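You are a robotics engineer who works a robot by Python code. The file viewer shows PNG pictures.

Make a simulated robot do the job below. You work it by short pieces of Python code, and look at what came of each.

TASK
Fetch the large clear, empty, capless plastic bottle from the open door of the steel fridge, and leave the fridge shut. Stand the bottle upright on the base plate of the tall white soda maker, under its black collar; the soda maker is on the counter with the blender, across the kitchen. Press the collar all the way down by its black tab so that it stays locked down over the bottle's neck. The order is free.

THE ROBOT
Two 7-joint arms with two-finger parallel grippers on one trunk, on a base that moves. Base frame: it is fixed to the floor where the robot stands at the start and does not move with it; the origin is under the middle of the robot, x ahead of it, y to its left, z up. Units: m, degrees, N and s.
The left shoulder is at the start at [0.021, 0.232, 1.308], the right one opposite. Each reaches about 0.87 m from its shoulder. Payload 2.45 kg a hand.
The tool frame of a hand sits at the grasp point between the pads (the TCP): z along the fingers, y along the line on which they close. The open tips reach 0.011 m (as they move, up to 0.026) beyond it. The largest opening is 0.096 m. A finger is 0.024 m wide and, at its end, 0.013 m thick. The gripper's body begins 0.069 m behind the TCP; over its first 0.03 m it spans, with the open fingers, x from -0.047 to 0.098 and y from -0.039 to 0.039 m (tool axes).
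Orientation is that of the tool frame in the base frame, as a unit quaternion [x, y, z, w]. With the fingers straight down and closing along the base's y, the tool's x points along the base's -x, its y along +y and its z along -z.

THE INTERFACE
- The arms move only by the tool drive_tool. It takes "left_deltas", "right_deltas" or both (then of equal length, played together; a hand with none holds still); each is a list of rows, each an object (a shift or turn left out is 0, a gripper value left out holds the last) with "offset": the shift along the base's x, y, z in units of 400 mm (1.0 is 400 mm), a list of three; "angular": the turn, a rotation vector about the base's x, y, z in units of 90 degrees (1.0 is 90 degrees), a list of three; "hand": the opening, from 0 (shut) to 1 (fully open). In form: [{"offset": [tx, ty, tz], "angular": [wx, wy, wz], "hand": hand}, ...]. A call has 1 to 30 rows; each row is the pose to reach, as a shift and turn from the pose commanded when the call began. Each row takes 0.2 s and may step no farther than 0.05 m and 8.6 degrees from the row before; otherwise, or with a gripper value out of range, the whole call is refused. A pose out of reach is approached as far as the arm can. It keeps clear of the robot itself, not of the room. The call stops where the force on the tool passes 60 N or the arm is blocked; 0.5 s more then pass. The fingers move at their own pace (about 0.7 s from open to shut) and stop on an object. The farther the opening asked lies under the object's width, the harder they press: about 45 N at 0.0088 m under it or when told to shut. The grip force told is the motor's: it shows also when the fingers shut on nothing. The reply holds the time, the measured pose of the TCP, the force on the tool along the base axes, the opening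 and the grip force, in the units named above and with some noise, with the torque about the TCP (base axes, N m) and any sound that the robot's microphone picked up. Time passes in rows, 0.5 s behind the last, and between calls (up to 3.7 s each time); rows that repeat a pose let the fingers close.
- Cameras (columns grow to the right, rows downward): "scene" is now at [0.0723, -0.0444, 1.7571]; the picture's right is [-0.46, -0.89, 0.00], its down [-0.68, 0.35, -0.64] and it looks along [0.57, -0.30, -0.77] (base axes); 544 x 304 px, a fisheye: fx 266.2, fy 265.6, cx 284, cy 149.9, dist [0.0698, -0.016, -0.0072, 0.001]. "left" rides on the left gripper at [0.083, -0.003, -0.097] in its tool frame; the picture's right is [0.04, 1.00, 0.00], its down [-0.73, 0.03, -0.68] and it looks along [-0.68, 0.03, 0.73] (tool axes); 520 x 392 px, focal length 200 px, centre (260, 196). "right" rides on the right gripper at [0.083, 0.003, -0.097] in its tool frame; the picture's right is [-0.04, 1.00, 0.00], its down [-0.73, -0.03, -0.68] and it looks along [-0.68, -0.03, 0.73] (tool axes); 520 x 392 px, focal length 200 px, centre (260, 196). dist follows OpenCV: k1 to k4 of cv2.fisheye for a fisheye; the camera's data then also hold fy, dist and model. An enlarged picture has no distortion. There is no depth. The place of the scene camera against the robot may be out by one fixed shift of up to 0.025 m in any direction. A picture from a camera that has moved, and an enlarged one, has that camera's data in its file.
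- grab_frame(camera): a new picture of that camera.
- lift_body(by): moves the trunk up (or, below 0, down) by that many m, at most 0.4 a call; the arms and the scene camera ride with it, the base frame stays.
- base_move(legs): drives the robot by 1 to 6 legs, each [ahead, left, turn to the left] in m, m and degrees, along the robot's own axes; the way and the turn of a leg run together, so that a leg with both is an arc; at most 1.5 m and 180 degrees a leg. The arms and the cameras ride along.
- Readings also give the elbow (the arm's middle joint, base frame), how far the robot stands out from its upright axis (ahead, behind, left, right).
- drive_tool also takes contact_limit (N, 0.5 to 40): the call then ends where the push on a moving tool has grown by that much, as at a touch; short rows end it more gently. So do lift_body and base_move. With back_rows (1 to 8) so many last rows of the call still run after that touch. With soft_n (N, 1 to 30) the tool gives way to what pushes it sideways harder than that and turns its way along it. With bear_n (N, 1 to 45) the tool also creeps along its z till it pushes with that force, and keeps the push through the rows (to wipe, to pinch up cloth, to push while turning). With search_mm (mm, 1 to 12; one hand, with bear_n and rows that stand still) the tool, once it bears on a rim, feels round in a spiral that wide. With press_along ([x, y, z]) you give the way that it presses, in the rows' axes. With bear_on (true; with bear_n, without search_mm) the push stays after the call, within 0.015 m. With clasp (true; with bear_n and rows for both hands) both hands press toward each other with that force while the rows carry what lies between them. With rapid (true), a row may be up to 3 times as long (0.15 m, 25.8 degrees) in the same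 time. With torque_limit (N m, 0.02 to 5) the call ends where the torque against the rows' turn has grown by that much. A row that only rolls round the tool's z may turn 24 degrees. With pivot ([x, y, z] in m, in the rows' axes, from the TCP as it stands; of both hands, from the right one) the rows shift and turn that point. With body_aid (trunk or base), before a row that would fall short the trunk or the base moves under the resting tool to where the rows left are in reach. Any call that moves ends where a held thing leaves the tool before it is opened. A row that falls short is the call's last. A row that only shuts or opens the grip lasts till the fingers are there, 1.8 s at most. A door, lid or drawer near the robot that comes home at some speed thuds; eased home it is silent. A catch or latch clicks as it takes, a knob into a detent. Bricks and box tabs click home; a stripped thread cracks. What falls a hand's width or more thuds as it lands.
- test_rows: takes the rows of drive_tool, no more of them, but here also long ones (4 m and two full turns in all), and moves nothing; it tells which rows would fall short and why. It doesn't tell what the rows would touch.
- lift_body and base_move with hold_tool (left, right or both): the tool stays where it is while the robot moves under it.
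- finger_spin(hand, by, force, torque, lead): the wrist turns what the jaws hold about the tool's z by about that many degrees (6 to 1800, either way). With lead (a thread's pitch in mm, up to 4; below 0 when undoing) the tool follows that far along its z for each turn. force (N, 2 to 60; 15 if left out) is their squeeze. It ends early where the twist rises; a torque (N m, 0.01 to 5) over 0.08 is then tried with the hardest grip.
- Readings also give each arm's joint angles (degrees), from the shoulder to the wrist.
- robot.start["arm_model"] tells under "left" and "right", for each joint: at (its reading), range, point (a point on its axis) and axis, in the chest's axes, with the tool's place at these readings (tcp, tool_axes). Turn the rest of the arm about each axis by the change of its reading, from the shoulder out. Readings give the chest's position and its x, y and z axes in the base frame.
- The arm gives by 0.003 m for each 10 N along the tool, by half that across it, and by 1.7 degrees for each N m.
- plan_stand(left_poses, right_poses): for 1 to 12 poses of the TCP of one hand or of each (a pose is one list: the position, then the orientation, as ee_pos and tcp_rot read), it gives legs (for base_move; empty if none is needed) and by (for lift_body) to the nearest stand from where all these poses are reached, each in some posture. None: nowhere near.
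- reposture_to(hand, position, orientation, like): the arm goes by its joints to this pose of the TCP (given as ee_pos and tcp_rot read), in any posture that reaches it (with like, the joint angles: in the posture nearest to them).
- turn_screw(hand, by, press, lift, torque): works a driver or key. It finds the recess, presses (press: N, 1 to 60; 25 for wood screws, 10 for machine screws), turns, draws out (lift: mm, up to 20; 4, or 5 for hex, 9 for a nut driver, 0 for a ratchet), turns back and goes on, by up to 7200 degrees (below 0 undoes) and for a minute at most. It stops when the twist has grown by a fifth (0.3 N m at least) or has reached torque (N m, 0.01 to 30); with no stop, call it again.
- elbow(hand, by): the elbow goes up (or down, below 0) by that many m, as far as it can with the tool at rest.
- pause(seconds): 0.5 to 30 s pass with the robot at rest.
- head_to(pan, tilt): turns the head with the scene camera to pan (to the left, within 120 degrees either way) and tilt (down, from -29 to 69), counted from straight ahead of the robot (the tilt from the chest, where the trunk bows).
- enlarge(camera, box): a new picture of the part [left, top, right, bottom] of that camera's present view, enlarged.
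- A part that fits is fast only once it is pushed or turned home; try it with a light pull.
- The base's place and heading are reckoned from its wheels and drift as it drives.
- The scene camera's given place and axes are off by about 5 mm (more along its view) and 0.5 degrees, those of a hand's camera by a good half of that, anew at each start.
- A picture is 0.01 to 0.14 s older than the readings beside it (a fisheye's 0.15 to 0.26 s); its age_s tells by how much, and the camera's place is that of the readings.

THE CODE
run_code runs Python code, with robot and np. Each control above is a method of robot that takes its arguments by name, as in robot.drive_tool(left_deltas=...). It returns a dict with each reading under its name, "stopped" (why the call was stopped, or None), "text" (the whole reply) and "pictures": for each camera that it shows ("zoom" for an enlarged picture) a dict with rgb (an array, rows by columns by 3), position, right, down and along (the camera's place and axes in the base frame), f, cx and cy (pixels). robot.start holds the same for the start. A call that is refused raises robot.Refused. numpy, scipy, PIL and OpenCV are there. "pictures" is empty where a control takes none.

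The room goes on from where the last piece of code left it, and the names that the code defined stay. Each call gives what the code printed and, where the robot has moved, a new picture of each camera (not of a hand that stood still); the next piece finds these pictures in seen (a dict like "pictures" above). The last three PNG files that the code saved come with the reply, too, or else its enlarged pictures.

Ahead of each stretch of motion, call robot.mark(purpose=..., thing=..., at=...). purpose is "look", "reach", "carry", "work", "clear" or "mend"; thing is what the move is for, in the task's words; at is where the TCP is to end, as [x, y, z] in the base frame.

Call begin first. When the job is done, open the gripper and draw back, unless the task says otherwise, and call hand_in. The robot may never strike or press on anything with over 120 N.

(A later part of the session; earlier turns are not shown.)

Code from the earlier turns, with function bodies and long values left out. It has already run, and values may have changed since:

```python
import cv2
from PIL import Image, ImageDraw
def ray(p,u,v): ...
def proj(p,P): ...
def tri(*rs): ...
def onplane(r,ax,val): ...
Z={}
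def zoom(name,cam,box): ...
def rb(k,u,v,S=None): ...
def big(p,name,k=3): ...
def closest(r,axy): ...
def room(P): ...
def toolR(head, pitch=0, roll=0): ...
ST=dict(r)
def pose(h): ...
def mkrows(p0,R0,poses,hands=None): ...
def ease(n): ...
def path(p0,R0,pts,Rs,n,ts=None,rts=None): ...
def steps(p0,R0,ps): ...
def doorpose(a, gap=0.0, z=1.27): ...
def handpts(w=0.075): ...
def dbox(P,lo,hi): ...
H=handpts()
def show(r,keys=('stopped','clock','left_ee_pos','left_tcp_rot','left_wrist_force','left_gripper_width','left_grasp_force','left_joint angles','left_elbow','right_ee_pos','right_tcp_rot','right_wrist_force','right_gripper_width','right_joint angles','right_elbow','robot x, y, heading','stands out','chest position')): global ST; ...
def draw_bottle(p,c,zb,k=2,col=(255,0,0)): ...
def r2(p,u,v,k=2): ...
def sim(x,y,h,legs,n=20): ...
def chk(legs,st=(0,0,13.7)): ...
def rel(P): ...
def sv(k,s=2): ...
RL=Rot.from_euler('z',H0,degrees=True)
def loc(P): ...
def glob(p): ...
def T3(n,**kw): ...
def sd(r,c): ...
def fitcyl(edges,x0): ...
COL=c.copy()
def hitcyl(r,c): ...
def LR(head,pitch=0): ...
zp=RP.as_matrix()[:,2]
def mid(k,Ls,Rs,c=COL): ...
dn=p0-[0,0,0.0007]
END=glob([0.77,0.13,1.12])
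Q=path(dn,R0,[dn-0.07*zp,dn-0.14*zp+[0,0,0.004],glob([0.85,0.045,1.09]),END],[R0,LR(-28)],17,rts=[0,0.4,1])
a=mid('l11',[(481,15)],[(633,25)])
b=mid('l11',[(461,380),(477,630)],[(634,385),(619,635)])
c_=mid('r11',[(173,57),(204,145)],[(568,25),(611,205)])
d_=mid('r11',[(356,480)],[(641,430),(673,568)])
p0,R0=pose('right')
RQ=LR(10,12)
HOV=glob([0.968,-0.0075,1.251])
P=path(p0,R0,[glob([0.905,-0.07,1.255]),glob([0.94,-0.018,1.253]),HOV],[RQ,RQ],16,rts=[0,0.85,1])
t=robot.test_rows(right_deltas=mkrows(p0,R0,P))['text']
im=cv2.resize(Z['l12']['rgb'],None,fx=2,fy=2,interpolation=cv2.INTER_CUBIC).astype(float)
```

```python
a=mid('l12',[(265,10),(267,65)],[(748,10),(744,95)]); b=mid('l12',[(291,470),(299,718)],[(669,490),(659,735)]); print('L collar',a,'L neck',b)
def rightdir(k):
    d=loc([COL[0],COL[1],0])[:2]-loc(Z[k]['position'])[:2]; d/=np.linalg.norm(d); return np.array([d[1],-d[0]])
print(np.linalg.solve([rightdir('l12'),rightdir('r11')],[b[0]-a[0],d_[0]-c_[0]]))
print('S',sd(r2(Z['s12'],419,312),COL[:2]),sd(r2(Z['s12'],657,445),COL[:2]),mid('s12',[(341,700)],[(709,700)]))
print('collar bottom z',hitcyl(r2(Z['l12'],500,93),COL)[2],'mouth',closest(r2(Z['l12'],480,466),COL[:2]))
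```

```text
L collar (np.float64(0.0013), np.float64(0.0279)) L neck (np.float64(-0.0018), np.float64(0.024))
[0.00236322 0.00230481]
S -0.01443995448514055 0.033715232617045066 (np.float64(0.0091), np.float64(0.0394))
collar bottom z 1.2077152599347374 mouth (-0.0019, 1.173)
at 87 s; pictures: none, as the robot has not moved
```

```python
robot.mark(purpose='reach',thing='black tab',at=HOV.tolist())
r=robot.drive_tool(right_deltas=mkrows(p0,R0,P)); show(r); CR=P[-1]
zoom('r13','right',[180,70,340,200]); zoom('s13','scene',[270,130,320,180]); zoom('l13','left',[200,0,320,90])
for k in ['r13','s13','l13']: sv(k)
print(loc(ST['right_ee_pos']))
```

```text
clock: 91.0
left_ee_pos: [-6.2553, -1.573, 1.1213]
left_tcp_rot: [0.251, 0.662, 0.252, -0.66]
left_wrist_force: [-0.4, -0.3, -0.4]
left_torque: [0.01, 0.0, 0.0]
left_gripper_width: 0.0957
left_grasp_force: 0.0
left_joint angles: [-52.9, 63.7, 17.5, 140.7, 92.0, 13.5, 138.6]
left_elbow: [-5.8859, -1.9334, 1.2007]
right_ee_pos: [-6.4143, -1.3907, 1.2484]
right_tcp_rot: [0.022, 0.776, 0.019, -0.63]
right_wrist_force: [-0.1, -0.5, -0.1]
right_torque: [-0.02, -0.01, 0.01]
right_gripper_width: 0.0
right_grasp_force: 36.0
right_joint angles: [66.2, -0.3, -69.3, 100.9, -8.3, -88.6, -114.2]
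right_elbow: [-6.1303, -1.1134, 1.1801]
right joints allow a turn about the tool's z of: [110.0, -130.0]
trunk travel left (down, up): [-0.475, 0.092]
robot x, y, heading: [-5.8466, -1.3802, 167.8]
stands out: [0.586, 0.3, 0.629, 0.292]
chest position: [-5.8477, -1.3863, 1.3078]
chest axes: [[-0.9765, 0.2156, -0.0064], [-0.2155, -0.9765, -0.0031], [-0.0069, -0.0016, 1.0]]
head pan, tilt: [13.0, 43.9]
[ 0.968  -0.0058  1.2484]
at 91 s; pictures: scene, right, left, r13.png, s13.png, l13.png
```

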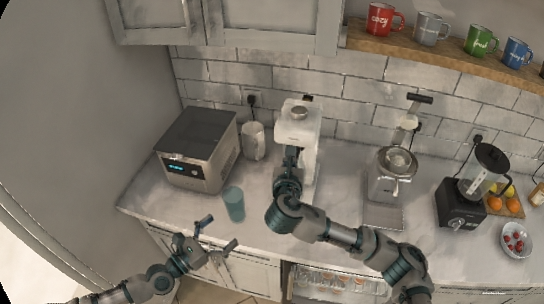

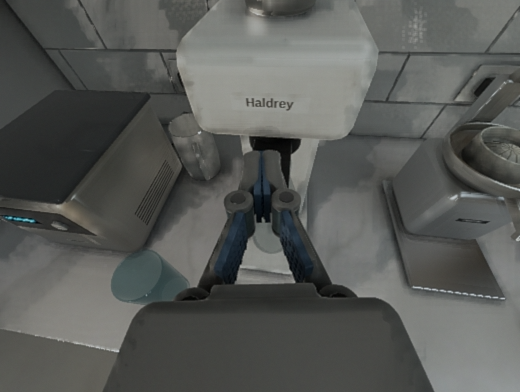

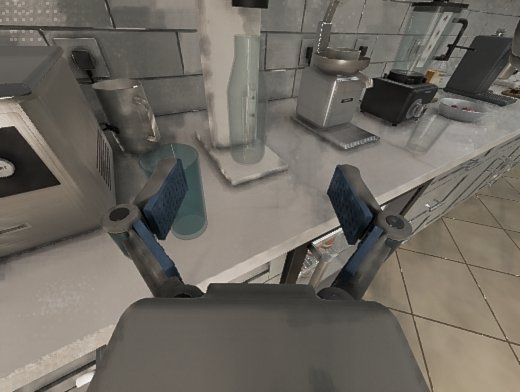

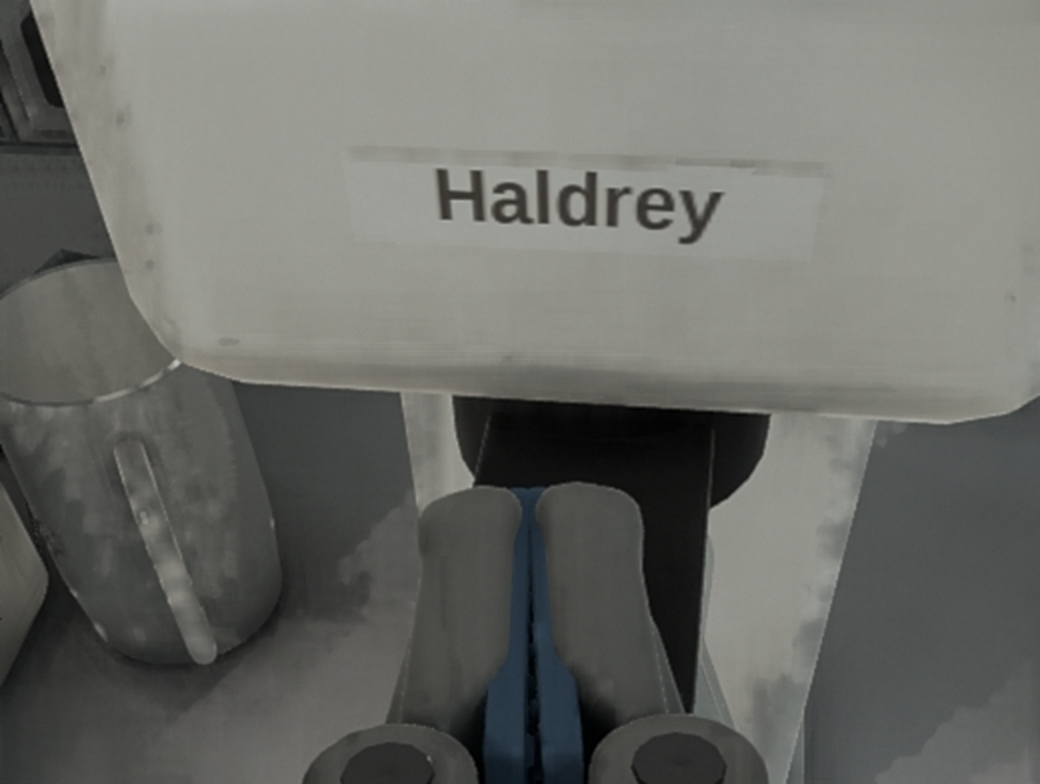

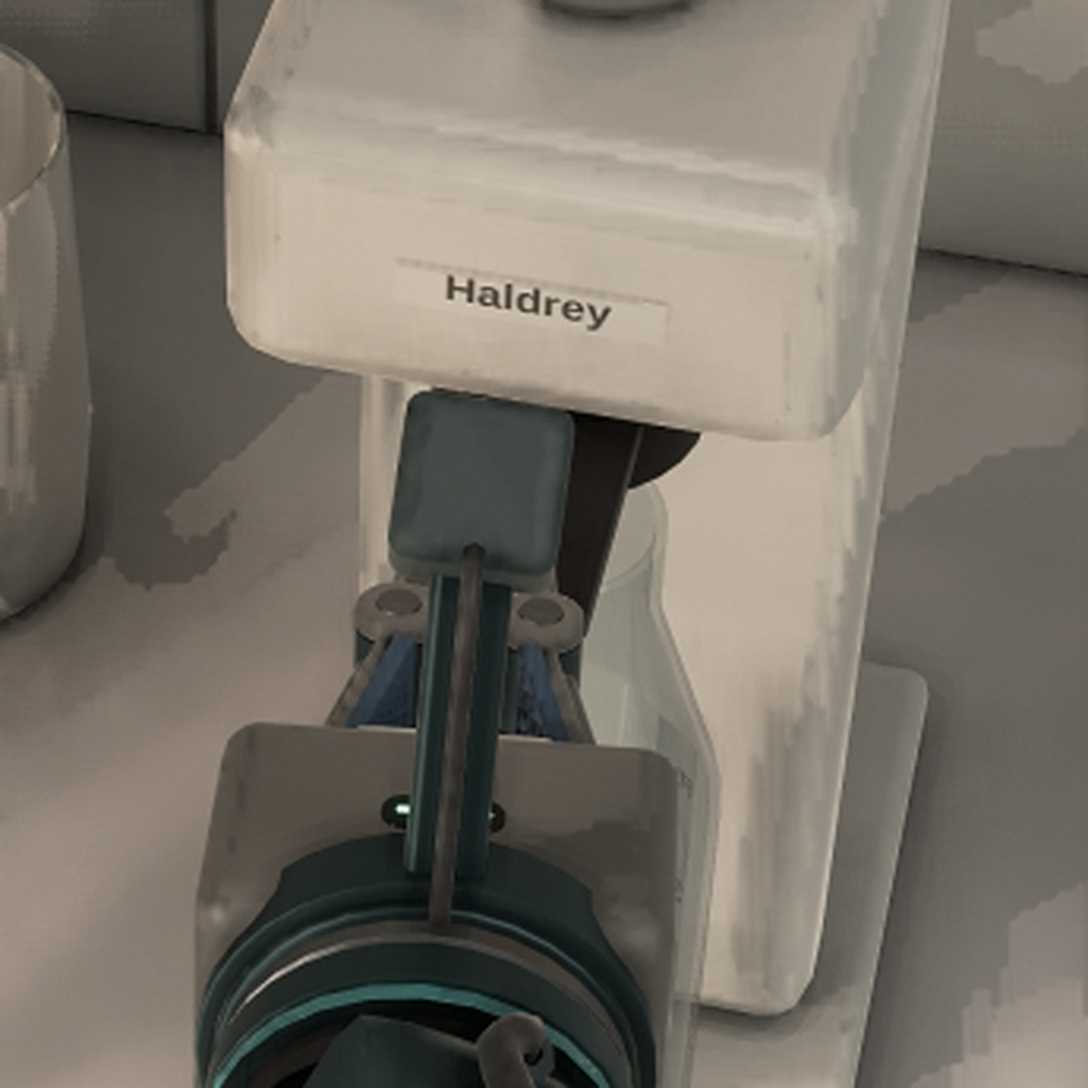

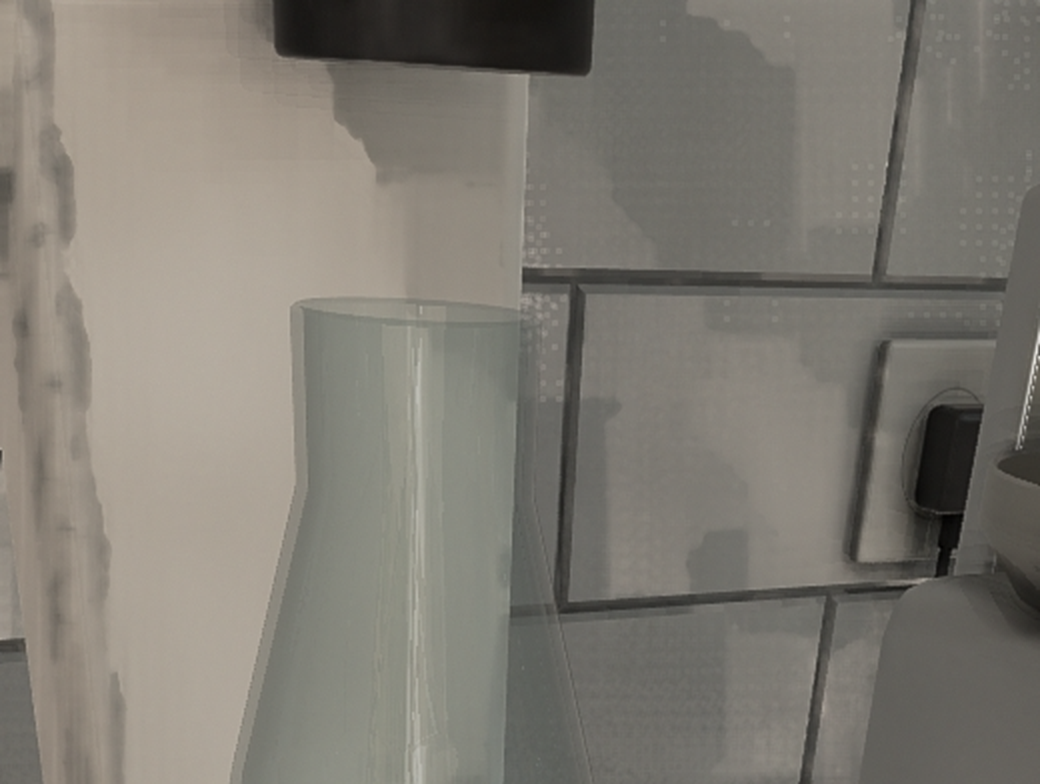

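```python
T3('logo',r13=(578,203),r7b=(376,136))
print('tab edges',[loc(onplane(r2(Z['r13'],u,v),2,1.2265)) for u,v in [(489,420),(477,478),(712,432),(697,700)]])
print('head lower edge',[loc(onplane(r2(Z['r13'],u,v),2,1.252)) for u,v in [(240,381),(580,402),(950,423)]])
pr,Rr=pose('right')
print('tip upper',loc(pr+Rr.apply([.012,0,.026])),(proj(Z['r13'],pr+Rr.apply([.012,0,.026]))+.5)*2,(proj(Z['r13'],pr+Rr.apply([.012,0,.023]))+.5)*2,'tip lower',loc(pr+Rr.apply([-.012,0,.026])))
```

```text
logo [ 1.0121 -0.0052  1.281 ] [0.0005, 0.0005]
tab edges [array([1.0437, 0.0131, 1.2265]), array([1.0301, 0.0125, 1.2265]), array([ 1.0451, -0.022 ,  1.2265]), array([ 0.9919, -0.024 ,  1.2265])]
head lower edge [array([1.0163, 0.0398, 1.252 ]), array([ 1.0175, -0.005 ,  1.252 ]), array([ 1.0191, -0.0507,  1.252 ])]
tip upper [ 9.9550e-01 -9.0000e-04  1.2548e+00] [518.73586738 501.79491203] [518.81235034 515.56450512] tip lower [ 0.9906 -0.0018  1.2313]
at 91 s; pictures: none, as the robot has not moved
```

```python
p0,R0=CR
off=[[0.005,-0.002,0],[0.009,-0.003,-0.001],[0.0105,-0.003,-0.005],[0.012,-0.003,-0.009],[0.0135,-0.003,-0.014]]+[[0.0145,-0.003,-z] for z in np.arange(0.019,0.0801,0.004)]
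P=[(p0+RL.apply(o),R0) for o in off]
robot.mark(purpose='work',thing='black tab',at=(p0+RL.apply([0.0145,-0.003,-0.06])).tolist())
r=robot.drive_tool(right_deltas=mkrows(p0,R0,P),contact_limit=25); show(r)
print(loc(ST['right_ee_pos']))
zoom('r14','right',[180,70,340,200]); zoom('l14','left',[200,0,320,90])
for k in ['r14','l14']: sv(k)
```

```text
clock: 94.8
left_ee_pos: [-6.2549, -1.573, 1.1214]
left_tcp_rot: [0.251, 0.662, 0.253, -0.66]
left_wrist_force: [0.0, 0.7, -0.4]
left_torque: [0.02, -0.04, -0.04]
left_gripper_width: 0.0957
left_grasp_force: 0.0
left_joint angles: [-52.7, 63.8, 17.2, 140.5, 91.7, 13.6, 139.0]
left_elbow: [-5.8859, -1.9334, 1.2007]
right_ee_pos: [-6.4296, -1.3843, 1.2093]
right_tcp_rot: [0.023, 0.763, 0.019, -0.645]
right_wrist_force: [-0.4, 0.5, 3.9]
right_torque: [0.0, 0.08, 0.01]
right_gripper_width: 0.0
right_grasp_force: 38.7
right_joint angles: [62.1, 1.4, -72.0, 98.0, -14.1, -82.3, -110.6]
right_elbow: [-6.1188, -1.1029, 1.1553]
right joints allow a turn about the tool's z of: [110.0, -140.0]
trunk travel left (down, up): [-0.476, 0.091]
robot x, y, heading: [-5.8464, -1.3803, 167.7]
stands out: [0.6, 0.301, 0.629, 0.293]
chest position: [-5.8472, -1.3856, 1.3077]
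chest axes: [[-0.9765, 0.2156, -0.0054], [-0.2156, -0.9765, -0.0026], [-0.0059, -0.0014, 1.0]]
head pan, tilt: [13.0, 43.9]
stopped in row 17 (right hand): the force on the tool changed by as much as was asked; the commanded pose now lies on the row's line, as far along as the tool got
[ 0.9844 -0.0085  1.2093]
at 95 s; pictures: scene, right, r14.png, l14.png
```

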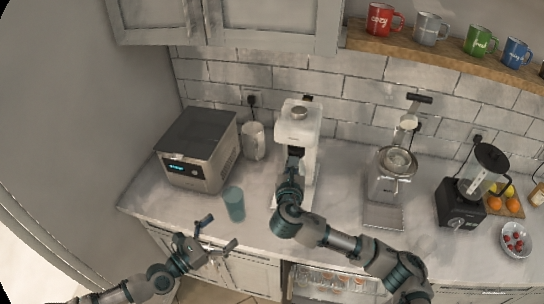

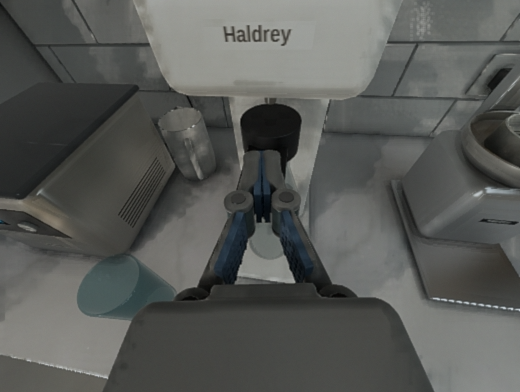

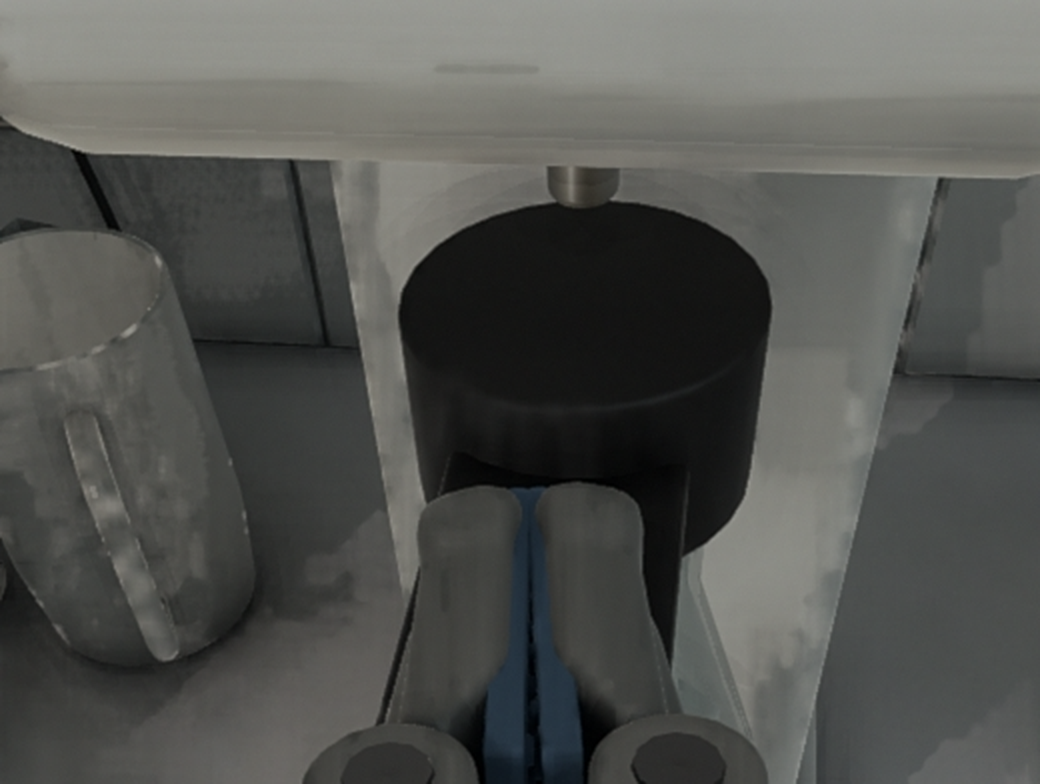

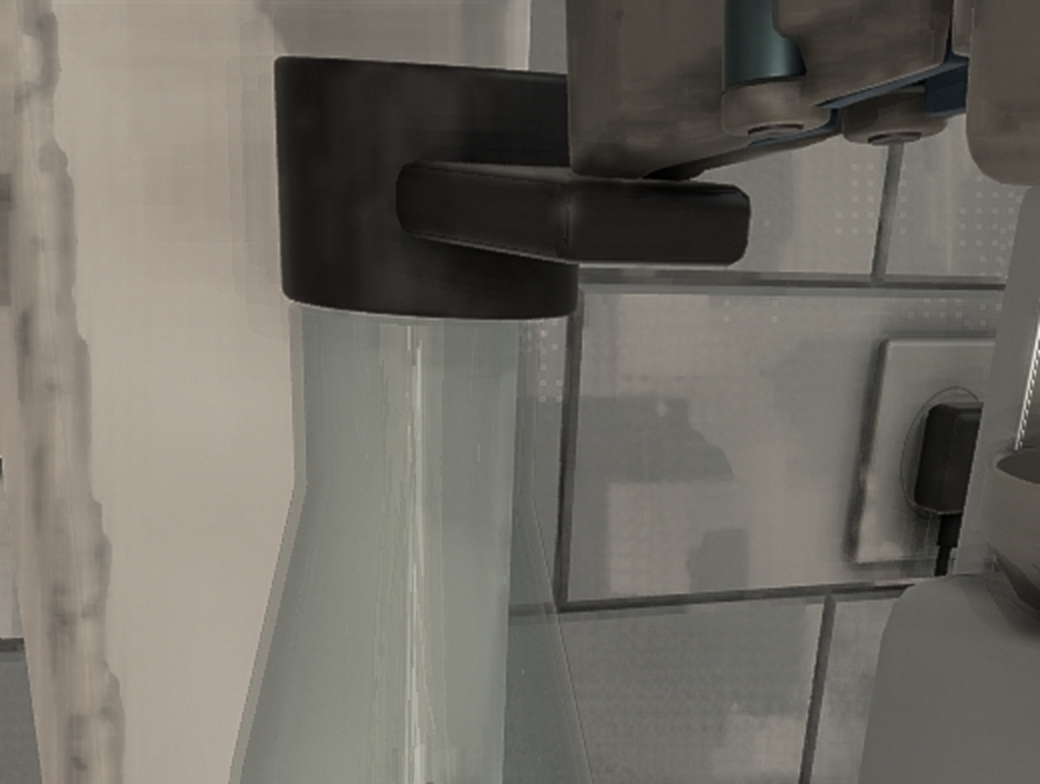

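```python
zoom('l15','left',[225,20,275,58])
im=cv2.resize(Z['l15']['rgb'],None,fx=2,fy=2,interpolation=cv2.INTER_CUBIC).astype(float)
Image.fromarray(np.clip((im-20)/(180-20)*255,0,255).astype(np.uint8)).save('l15.png')
print('collar bottom z',hitcyl(r2(Z['l14'],430,317),COL)[2],'top',hitcyl(r2(Z['l14'],430,64),COL)[2])
NK=np.r_[(np.r_[COL[:2],0]+RL.apply([0.0024,0.0023,0]))[:2],0.024]
print('before: collar bottom',hitcyl(r2(Z['l13'],430,66),COL)[2],'mouth front rim',hitcyl(r2(Z['l13'],415,323),NK)[2])
```

```text
collar bottom z 1.174534903371126 top 1.2075074536720616
before: collar bottom 1.207161843091707 mouth front rim 1.1731127763217217
at 95 s; pictures: l15.png
```

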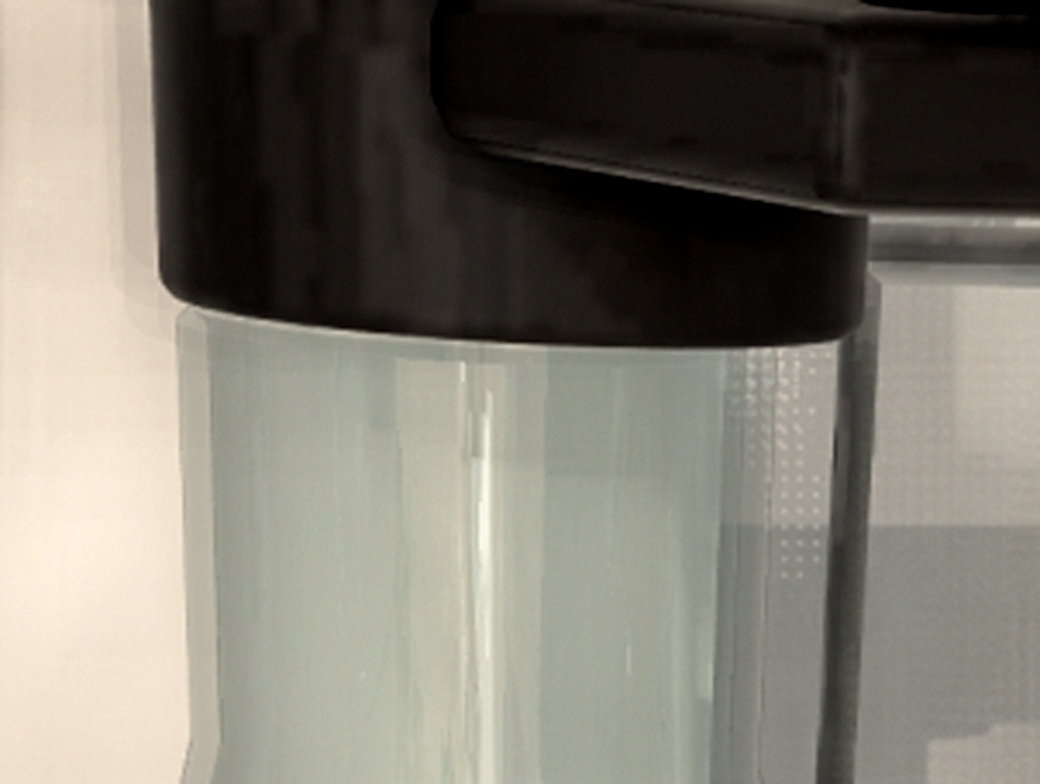

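```python
robot.mark(purpose='work',thing='black tab',at=(np.array(ST['right_ee_pos'])-[0,0,0.003]).tolist())
r=robot.drive_tool(right_deltas=[{'offset':[0,0,0]}]*4,bear_n=20,press_along=[0,0,-1],bear_on=True); show(r)
print(loc(ST['right_ee_pos']))
def gap(k):
    zoom(k,'left',[225,20,275,58])
    im=cv2.resize(Z[k]['rgb'],None,fx=2,fy=2,interpolation=cv2.INTER_CUBIC).astype(float)
    Image.fromarray(np.clip((im-20)/(180-20)*255,0,255).astype(np.uint8)).save(k+'.png')
gap('l16')
```

```text
clock: 95.8
left_ee_pos: [-6.2535, -1.5725, 1.1217]
left_tcp_rot: [0.251, 0.661, 0.252, -0.661]
left_wrist_force: [0.1, -0.4, -0.2]
left_mean force: [0.0, 0.05, -0.1]
left_torque: [0.01, -0.01, -0.01]
left_gripper_width: 0.0957
left_grasp_force: 0.0
left_joint angles: [-52.6, 63.9, 17.0, 140.4, 91.7, 13.6, 139.0]
left_elbow: [-5.8883, -1.9315, 1.1985]
right_ee_pos: [-6.4271, -1.3836, 1.2074]
right_tcp_rot: [0.025, 0.757, 0.018, -0.653]
right_wrist_force: [-0.7, -0.8, 19.9]
right_mean force: [-0.31, 0.1, 14.42]
right_still pressing with: 20
right_torque: [0.05, 0.47, -0.02]
right_gripper_width: 0.0
right_grasp_force: 38.3
right_joint angles: [61.8, 1.6, -72.5, 97.7, -15.8, -81.4, -109.6]
right_elbow: [-6.1166, -1.1056, 1.1509]
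right joints allow a turn about the tool's z of: [110.0, -140.0]
trunk travel left (down, up): [-0.476, 0.091]
robot x, y, heading: [-5.8467, -1.3802, 167.8]
stands out: [0.599, 0.301, 0.629, 0.293]
chest position: [-5.8444, -1.3874, 1.3081]
chest axes: [[-0.9765, 0.2156, -0.0038], [-0.2155, -0.9765, -0.0023], [-0.0042, -0.0014, 1.0]]
head pan, tilt: [13.0, 43.9]
[ 0.9821 -0.0097  1.2074]
at 96 s; pictures: scene, left, l16.png
```

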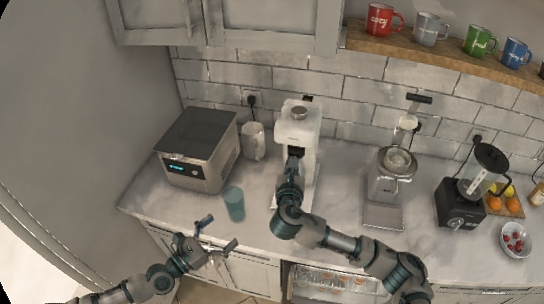

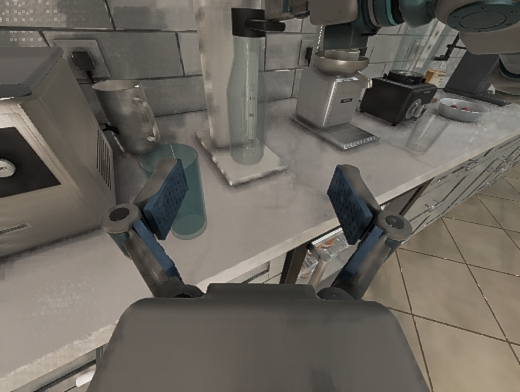

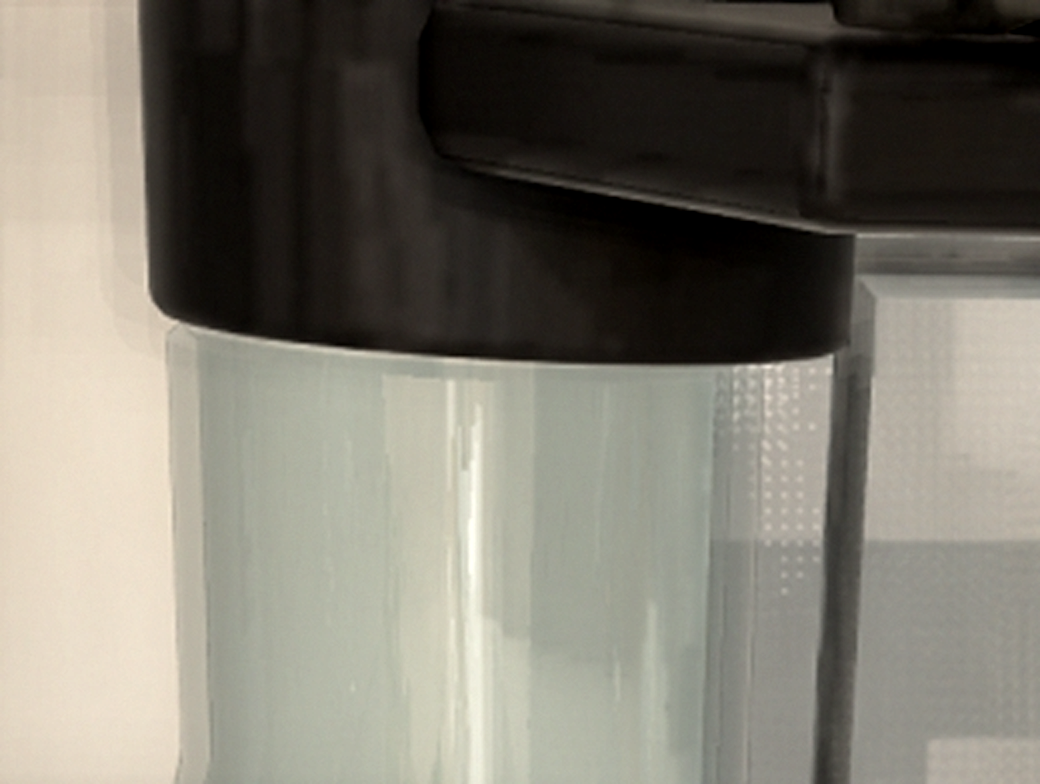

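```python
p0,R0=pose('right')
P=[(p0+RL.apply(o),R0) for o in [[0,0,.003],[0,0,.007],[-.001,0,.012],[-.002,0,.016]]]
robot.mark(purpose='clear',thing='black tab',at=P[-1][0].tolist())
r=robot.drive_tool(right_deltas=mkrows(p0,R0,P)); show(r)
print(loc(ST['right_ee_pos']))
zoom('l17','left',[200,0,320,90]); sv('l17')
```

```text
clock: 97.2
left_ee_pos: [-6.2554, -1.5727, 1.1206]
left_tcp_rot: [0.251, 0.662, 0.253, -0.66]
left_wrist_force: [-0.6, 0.2, 0.7]
left_torque: [0.0, 0.0, -0.01]
left_gripper_width: 0.0957
left_grasp_force: 0.2
left_joint angles: [-52.9, 63.7, 17.3, 140.6, 91.7, 13.5, 138.9]
left_elbow: [-5.8872, -1.9304, 1.197]
right_ee_pos: [-6.4256, -1.3852, 1.2147]
right_tcp_rot: [0.023, 0.765, 0.018, -0.643]
right_wrist_force: [-0.4, -0.1, 0.4]
right_torque: [0.0, 0.01, 0.01]
right_gripper_width: 0.0
right_grasp_force: 36.2
right_joint angles: [62.6, 1.1, -71.6, 98.7, -13.5, -83.3, -111.2]
right_elbow: [-6.1203, -1.1049, 1.1557]
right joints allow a turn about the tool's z of: [110.0, -140.0]
trunk travel left (down, up): [-0.476, 0.091]
robot x, y, heading: [-5.8467, -1.3802, 167.8]
stands out: [0.598, 0.3, 0.629, 0.293]
chest position: [-5.8483, -1.3872, 1.3075]
chest axes: [[-0.9765, 0.2156, -0.0063], [-0.2155, -0.9765, -0.0029], [-0.0067, -0.0015, 1.0]]
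head pan, tilt: [13.0, 43.9]
[ 0.9803 -0.0085  1.2147]
at 97 s; pictures: scene, right, left, l17.png
```

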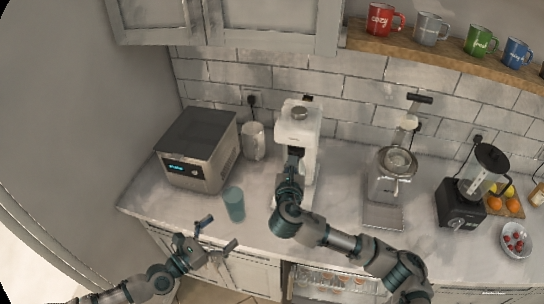

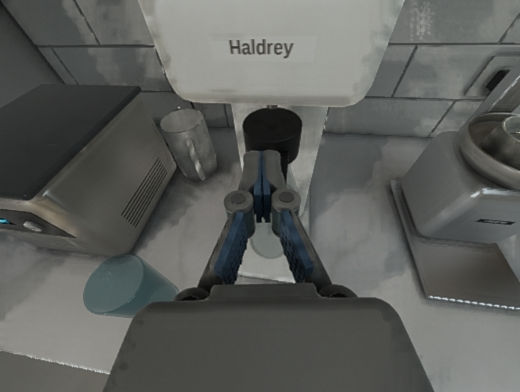

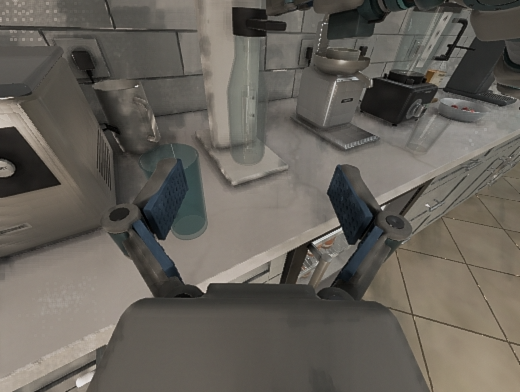

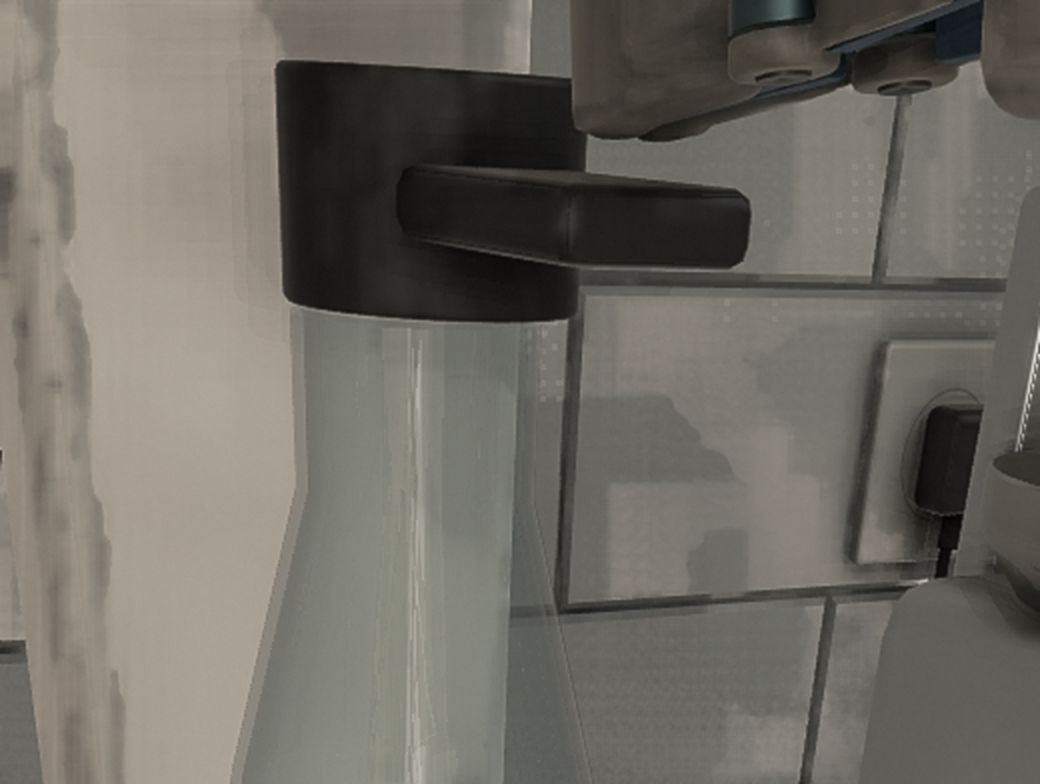

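```python
p0,R0=pose('right')
END=glob([0.85,-0.17,1.10])
P=path(p0,R0,[glob([0.94,-0.02,1.214]),glob([0.89,-0.08,1.18]),END],[R0,LR(35,-8)],16,rts=[0,0.15,1])
t=robot.test_rows(right_deltas=mkrows(p0,R0,P))['text']; print(t,steps(p0,R0,P))
if 'every row' in t:
    robot.mark(purpose='clear',thing='black tab',at=END.tolist())
    r=robot.drive_tool(right_deltas=mkrows(p0,R0,P,[0]*5+[1]*11)); show(r)
    g=robot.grab_frame(camera='right')['pictures']['right']; q=proj(g,[COL[0],COL[1],1.174]); print(q,loc(g['position']))
    zoom('r18','right',[int(q[0]-36),max(0,int(q[1]-30)),int(q[0]+36),max(0,int(q[1]-30))+54]); sv('r18')
    zoom('s18','scene',[205,85,345,225]); sv('s18')
    zoom('l18','left',[140,0,360,190]); sv('l18')
```

```text
every row is in reach (np.float64(0.0221), np.float64(2.8))
clock: 101.5
left_ee_pos: [-6.2566, -1.5718, 1.1217]
left_tcp_rot: [0.251, 0.662, 0.253, -0.66]
left_wrist_force: [-0.1, -0.1, 0.3]
left_torque: [-0.03, 0.0, 0.01]
left_gripper_width: 0.0957
left_grasp_force: 0.1
left_joint angles: [-52.8, 63.8, 17.3, 140.3, 91.0, 13.6, 139.8]
left_elbow: [-5.8872, -1.9304, 1.197]
right_ee_pos: [-6.2627, -1.2577, 1.1008]
right_tcp_rot: [0.119, -0.645, 0.139, 0.742]
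right_wrist_force: [0.1, 0.0, -0.1]
right_torque: [-0.01, 0.05, 0.01]
right_gripper_width: 0.096
right_grasp_force: 0.0
right_joint angles: [40.7, 45.0, -83.7, 126.6, -58.8, -48.5, -78.5]
right_elbow: [-5.9345, -0.8982, 1.1099]
right joints allow a turn about the tool's z of: [360.0, -120.0]
trunk travel left (down, up): [-0.476, 0.091]
robot x, y, heading: [-5.8466, -1.3803, 167.8]
stands out: [0.482, 0.302, 0.627, 0.52]
chest position: [-5.8458, -1.3844, 1.3093]
chest axes: [[-0.9765, 0.2156, -0.0057], [-0.2156, -0.9765, -0.0012], [-0.0058, 0.0001, 1.0]]
head pan, tilt: [13.0, 43.9]
[248.83439175  53.50482906] [ 0.7671 -0.2342  1.1685]
at 101 s; pictures: scene, right, left, r18.png, s18.png, l18.png
```

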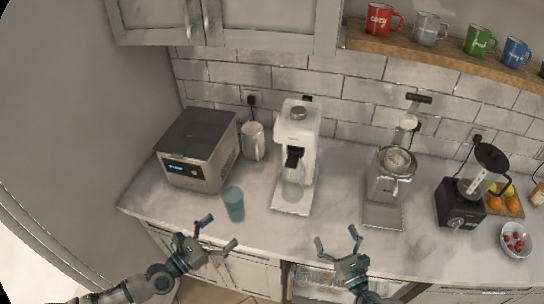

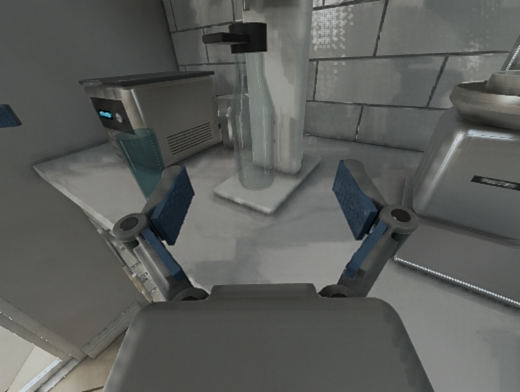

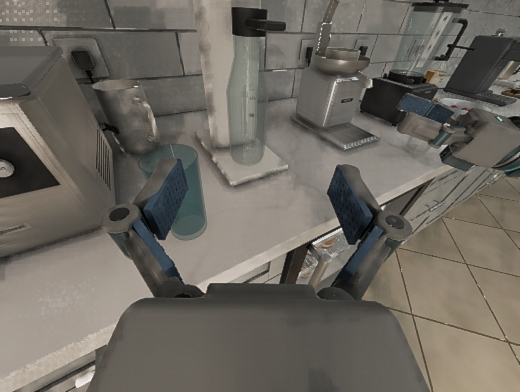

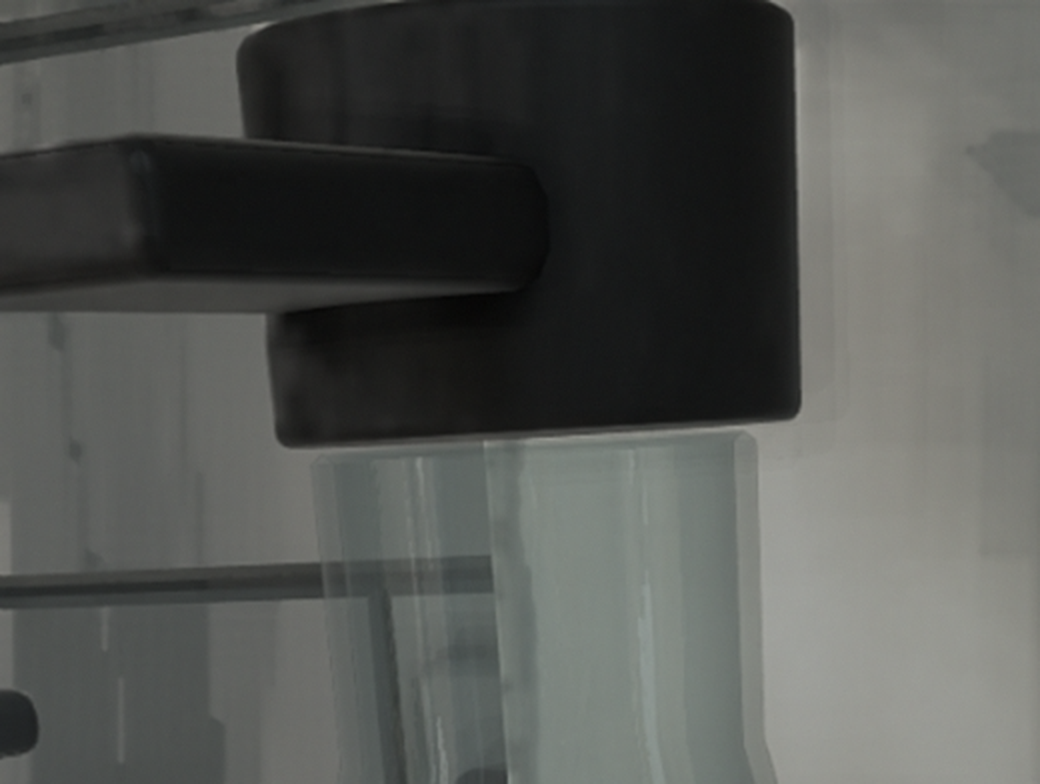

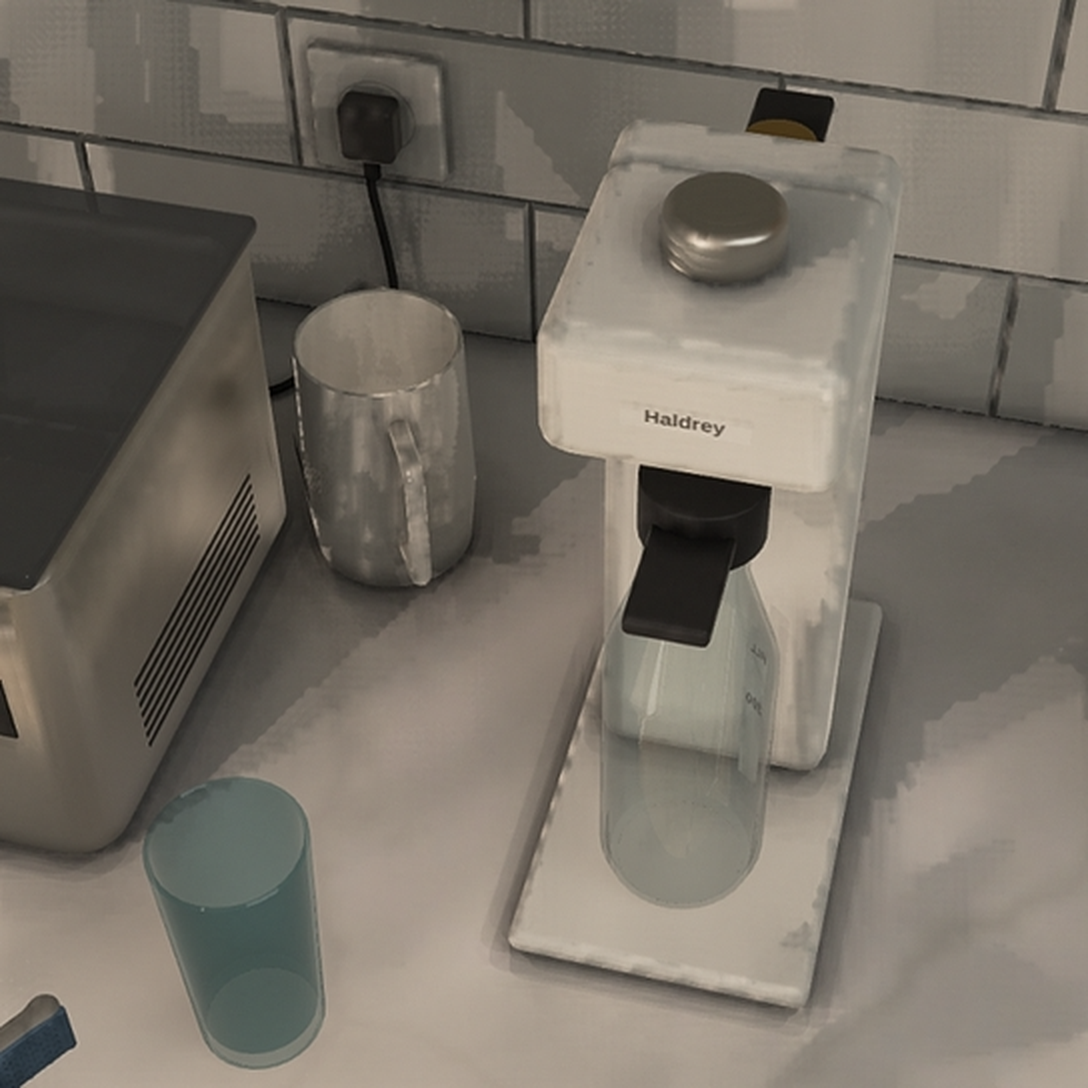

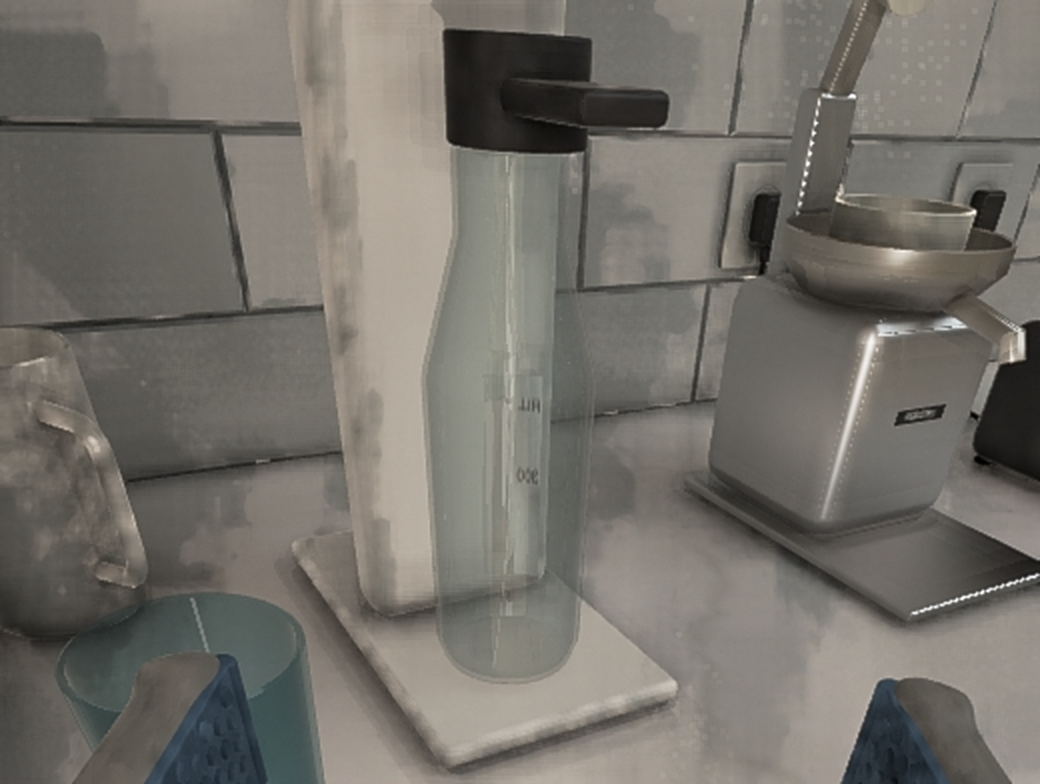

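```python
print('collar underside now',hitcyl(r2(Z['l18'],520,153),COL)[2],'at the stop',hitcyl(r2(Z['l14'],430,317),COL)[2],'at first',hitcyl(r2(Z['l13'],430,66),COL)[2])
```

```text
collar underside now 1.1761220813289188 at the stop 1.174534903371126 at first 1.207161843091707
at 101 s; pictures: none, as the robot has not moved
```

```python
robot.mark(purpose='look',thing='black collar',at=list(ST['right_ee_pos']))
r=robot.pause(seconds=3); print(r['stopped'],[l for l in r['text'].split('\n') if 'heard' in l])
zoom('r19','right',[int(q[0]-36),max(0,int(q[1]-30)),int(q[0]+36),max(0,int(q[1]-30))+54])
a=np.vstack([Z['r18']['rgb'][170:270],Z['r19']['rgb'][170:270]])
Image.fromarray(a).resize((1560,600),Image.LANCZOS).save('cmp.png')
```

```text
None []
at 104 s; pictures: scene, cmp.png
```

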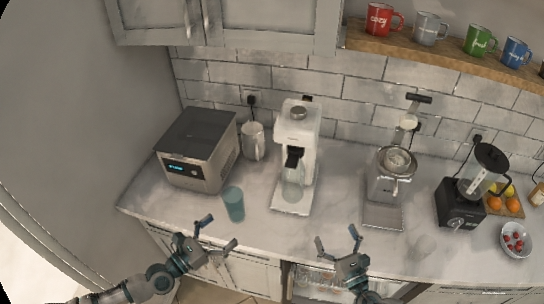

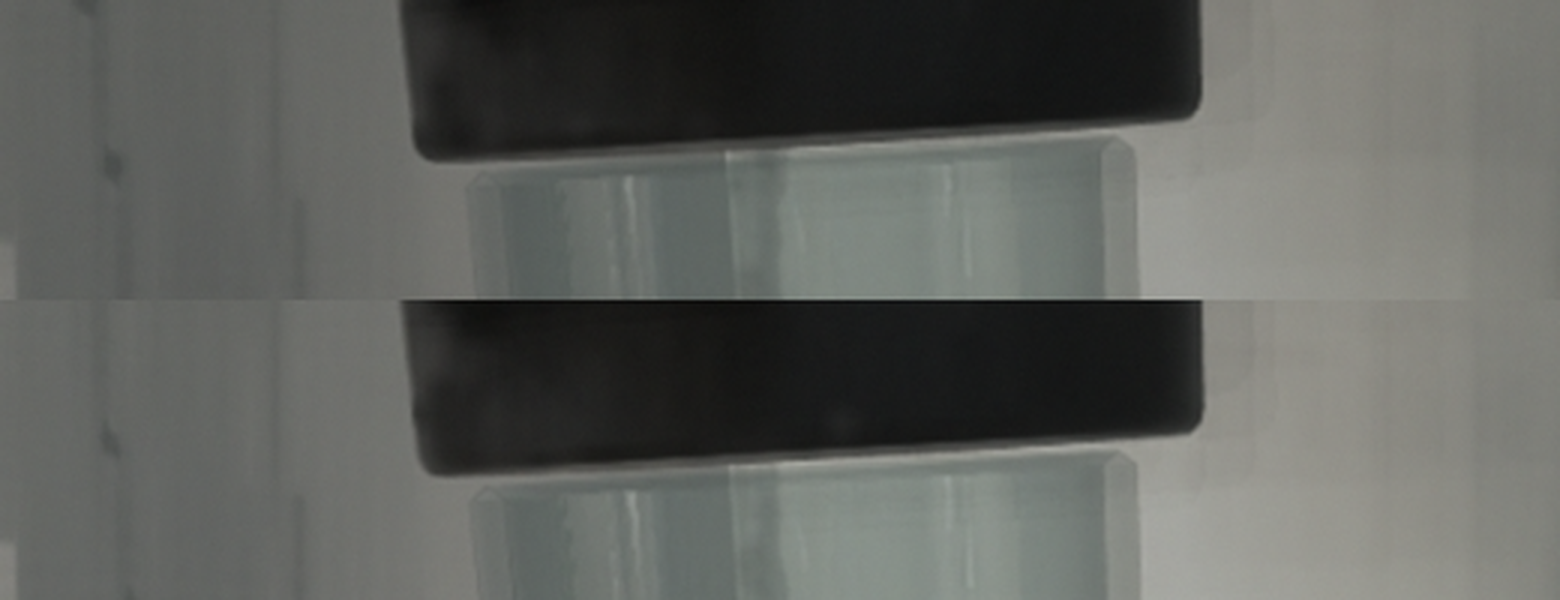

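Request:
hand_in()

```text
Handed in.
```

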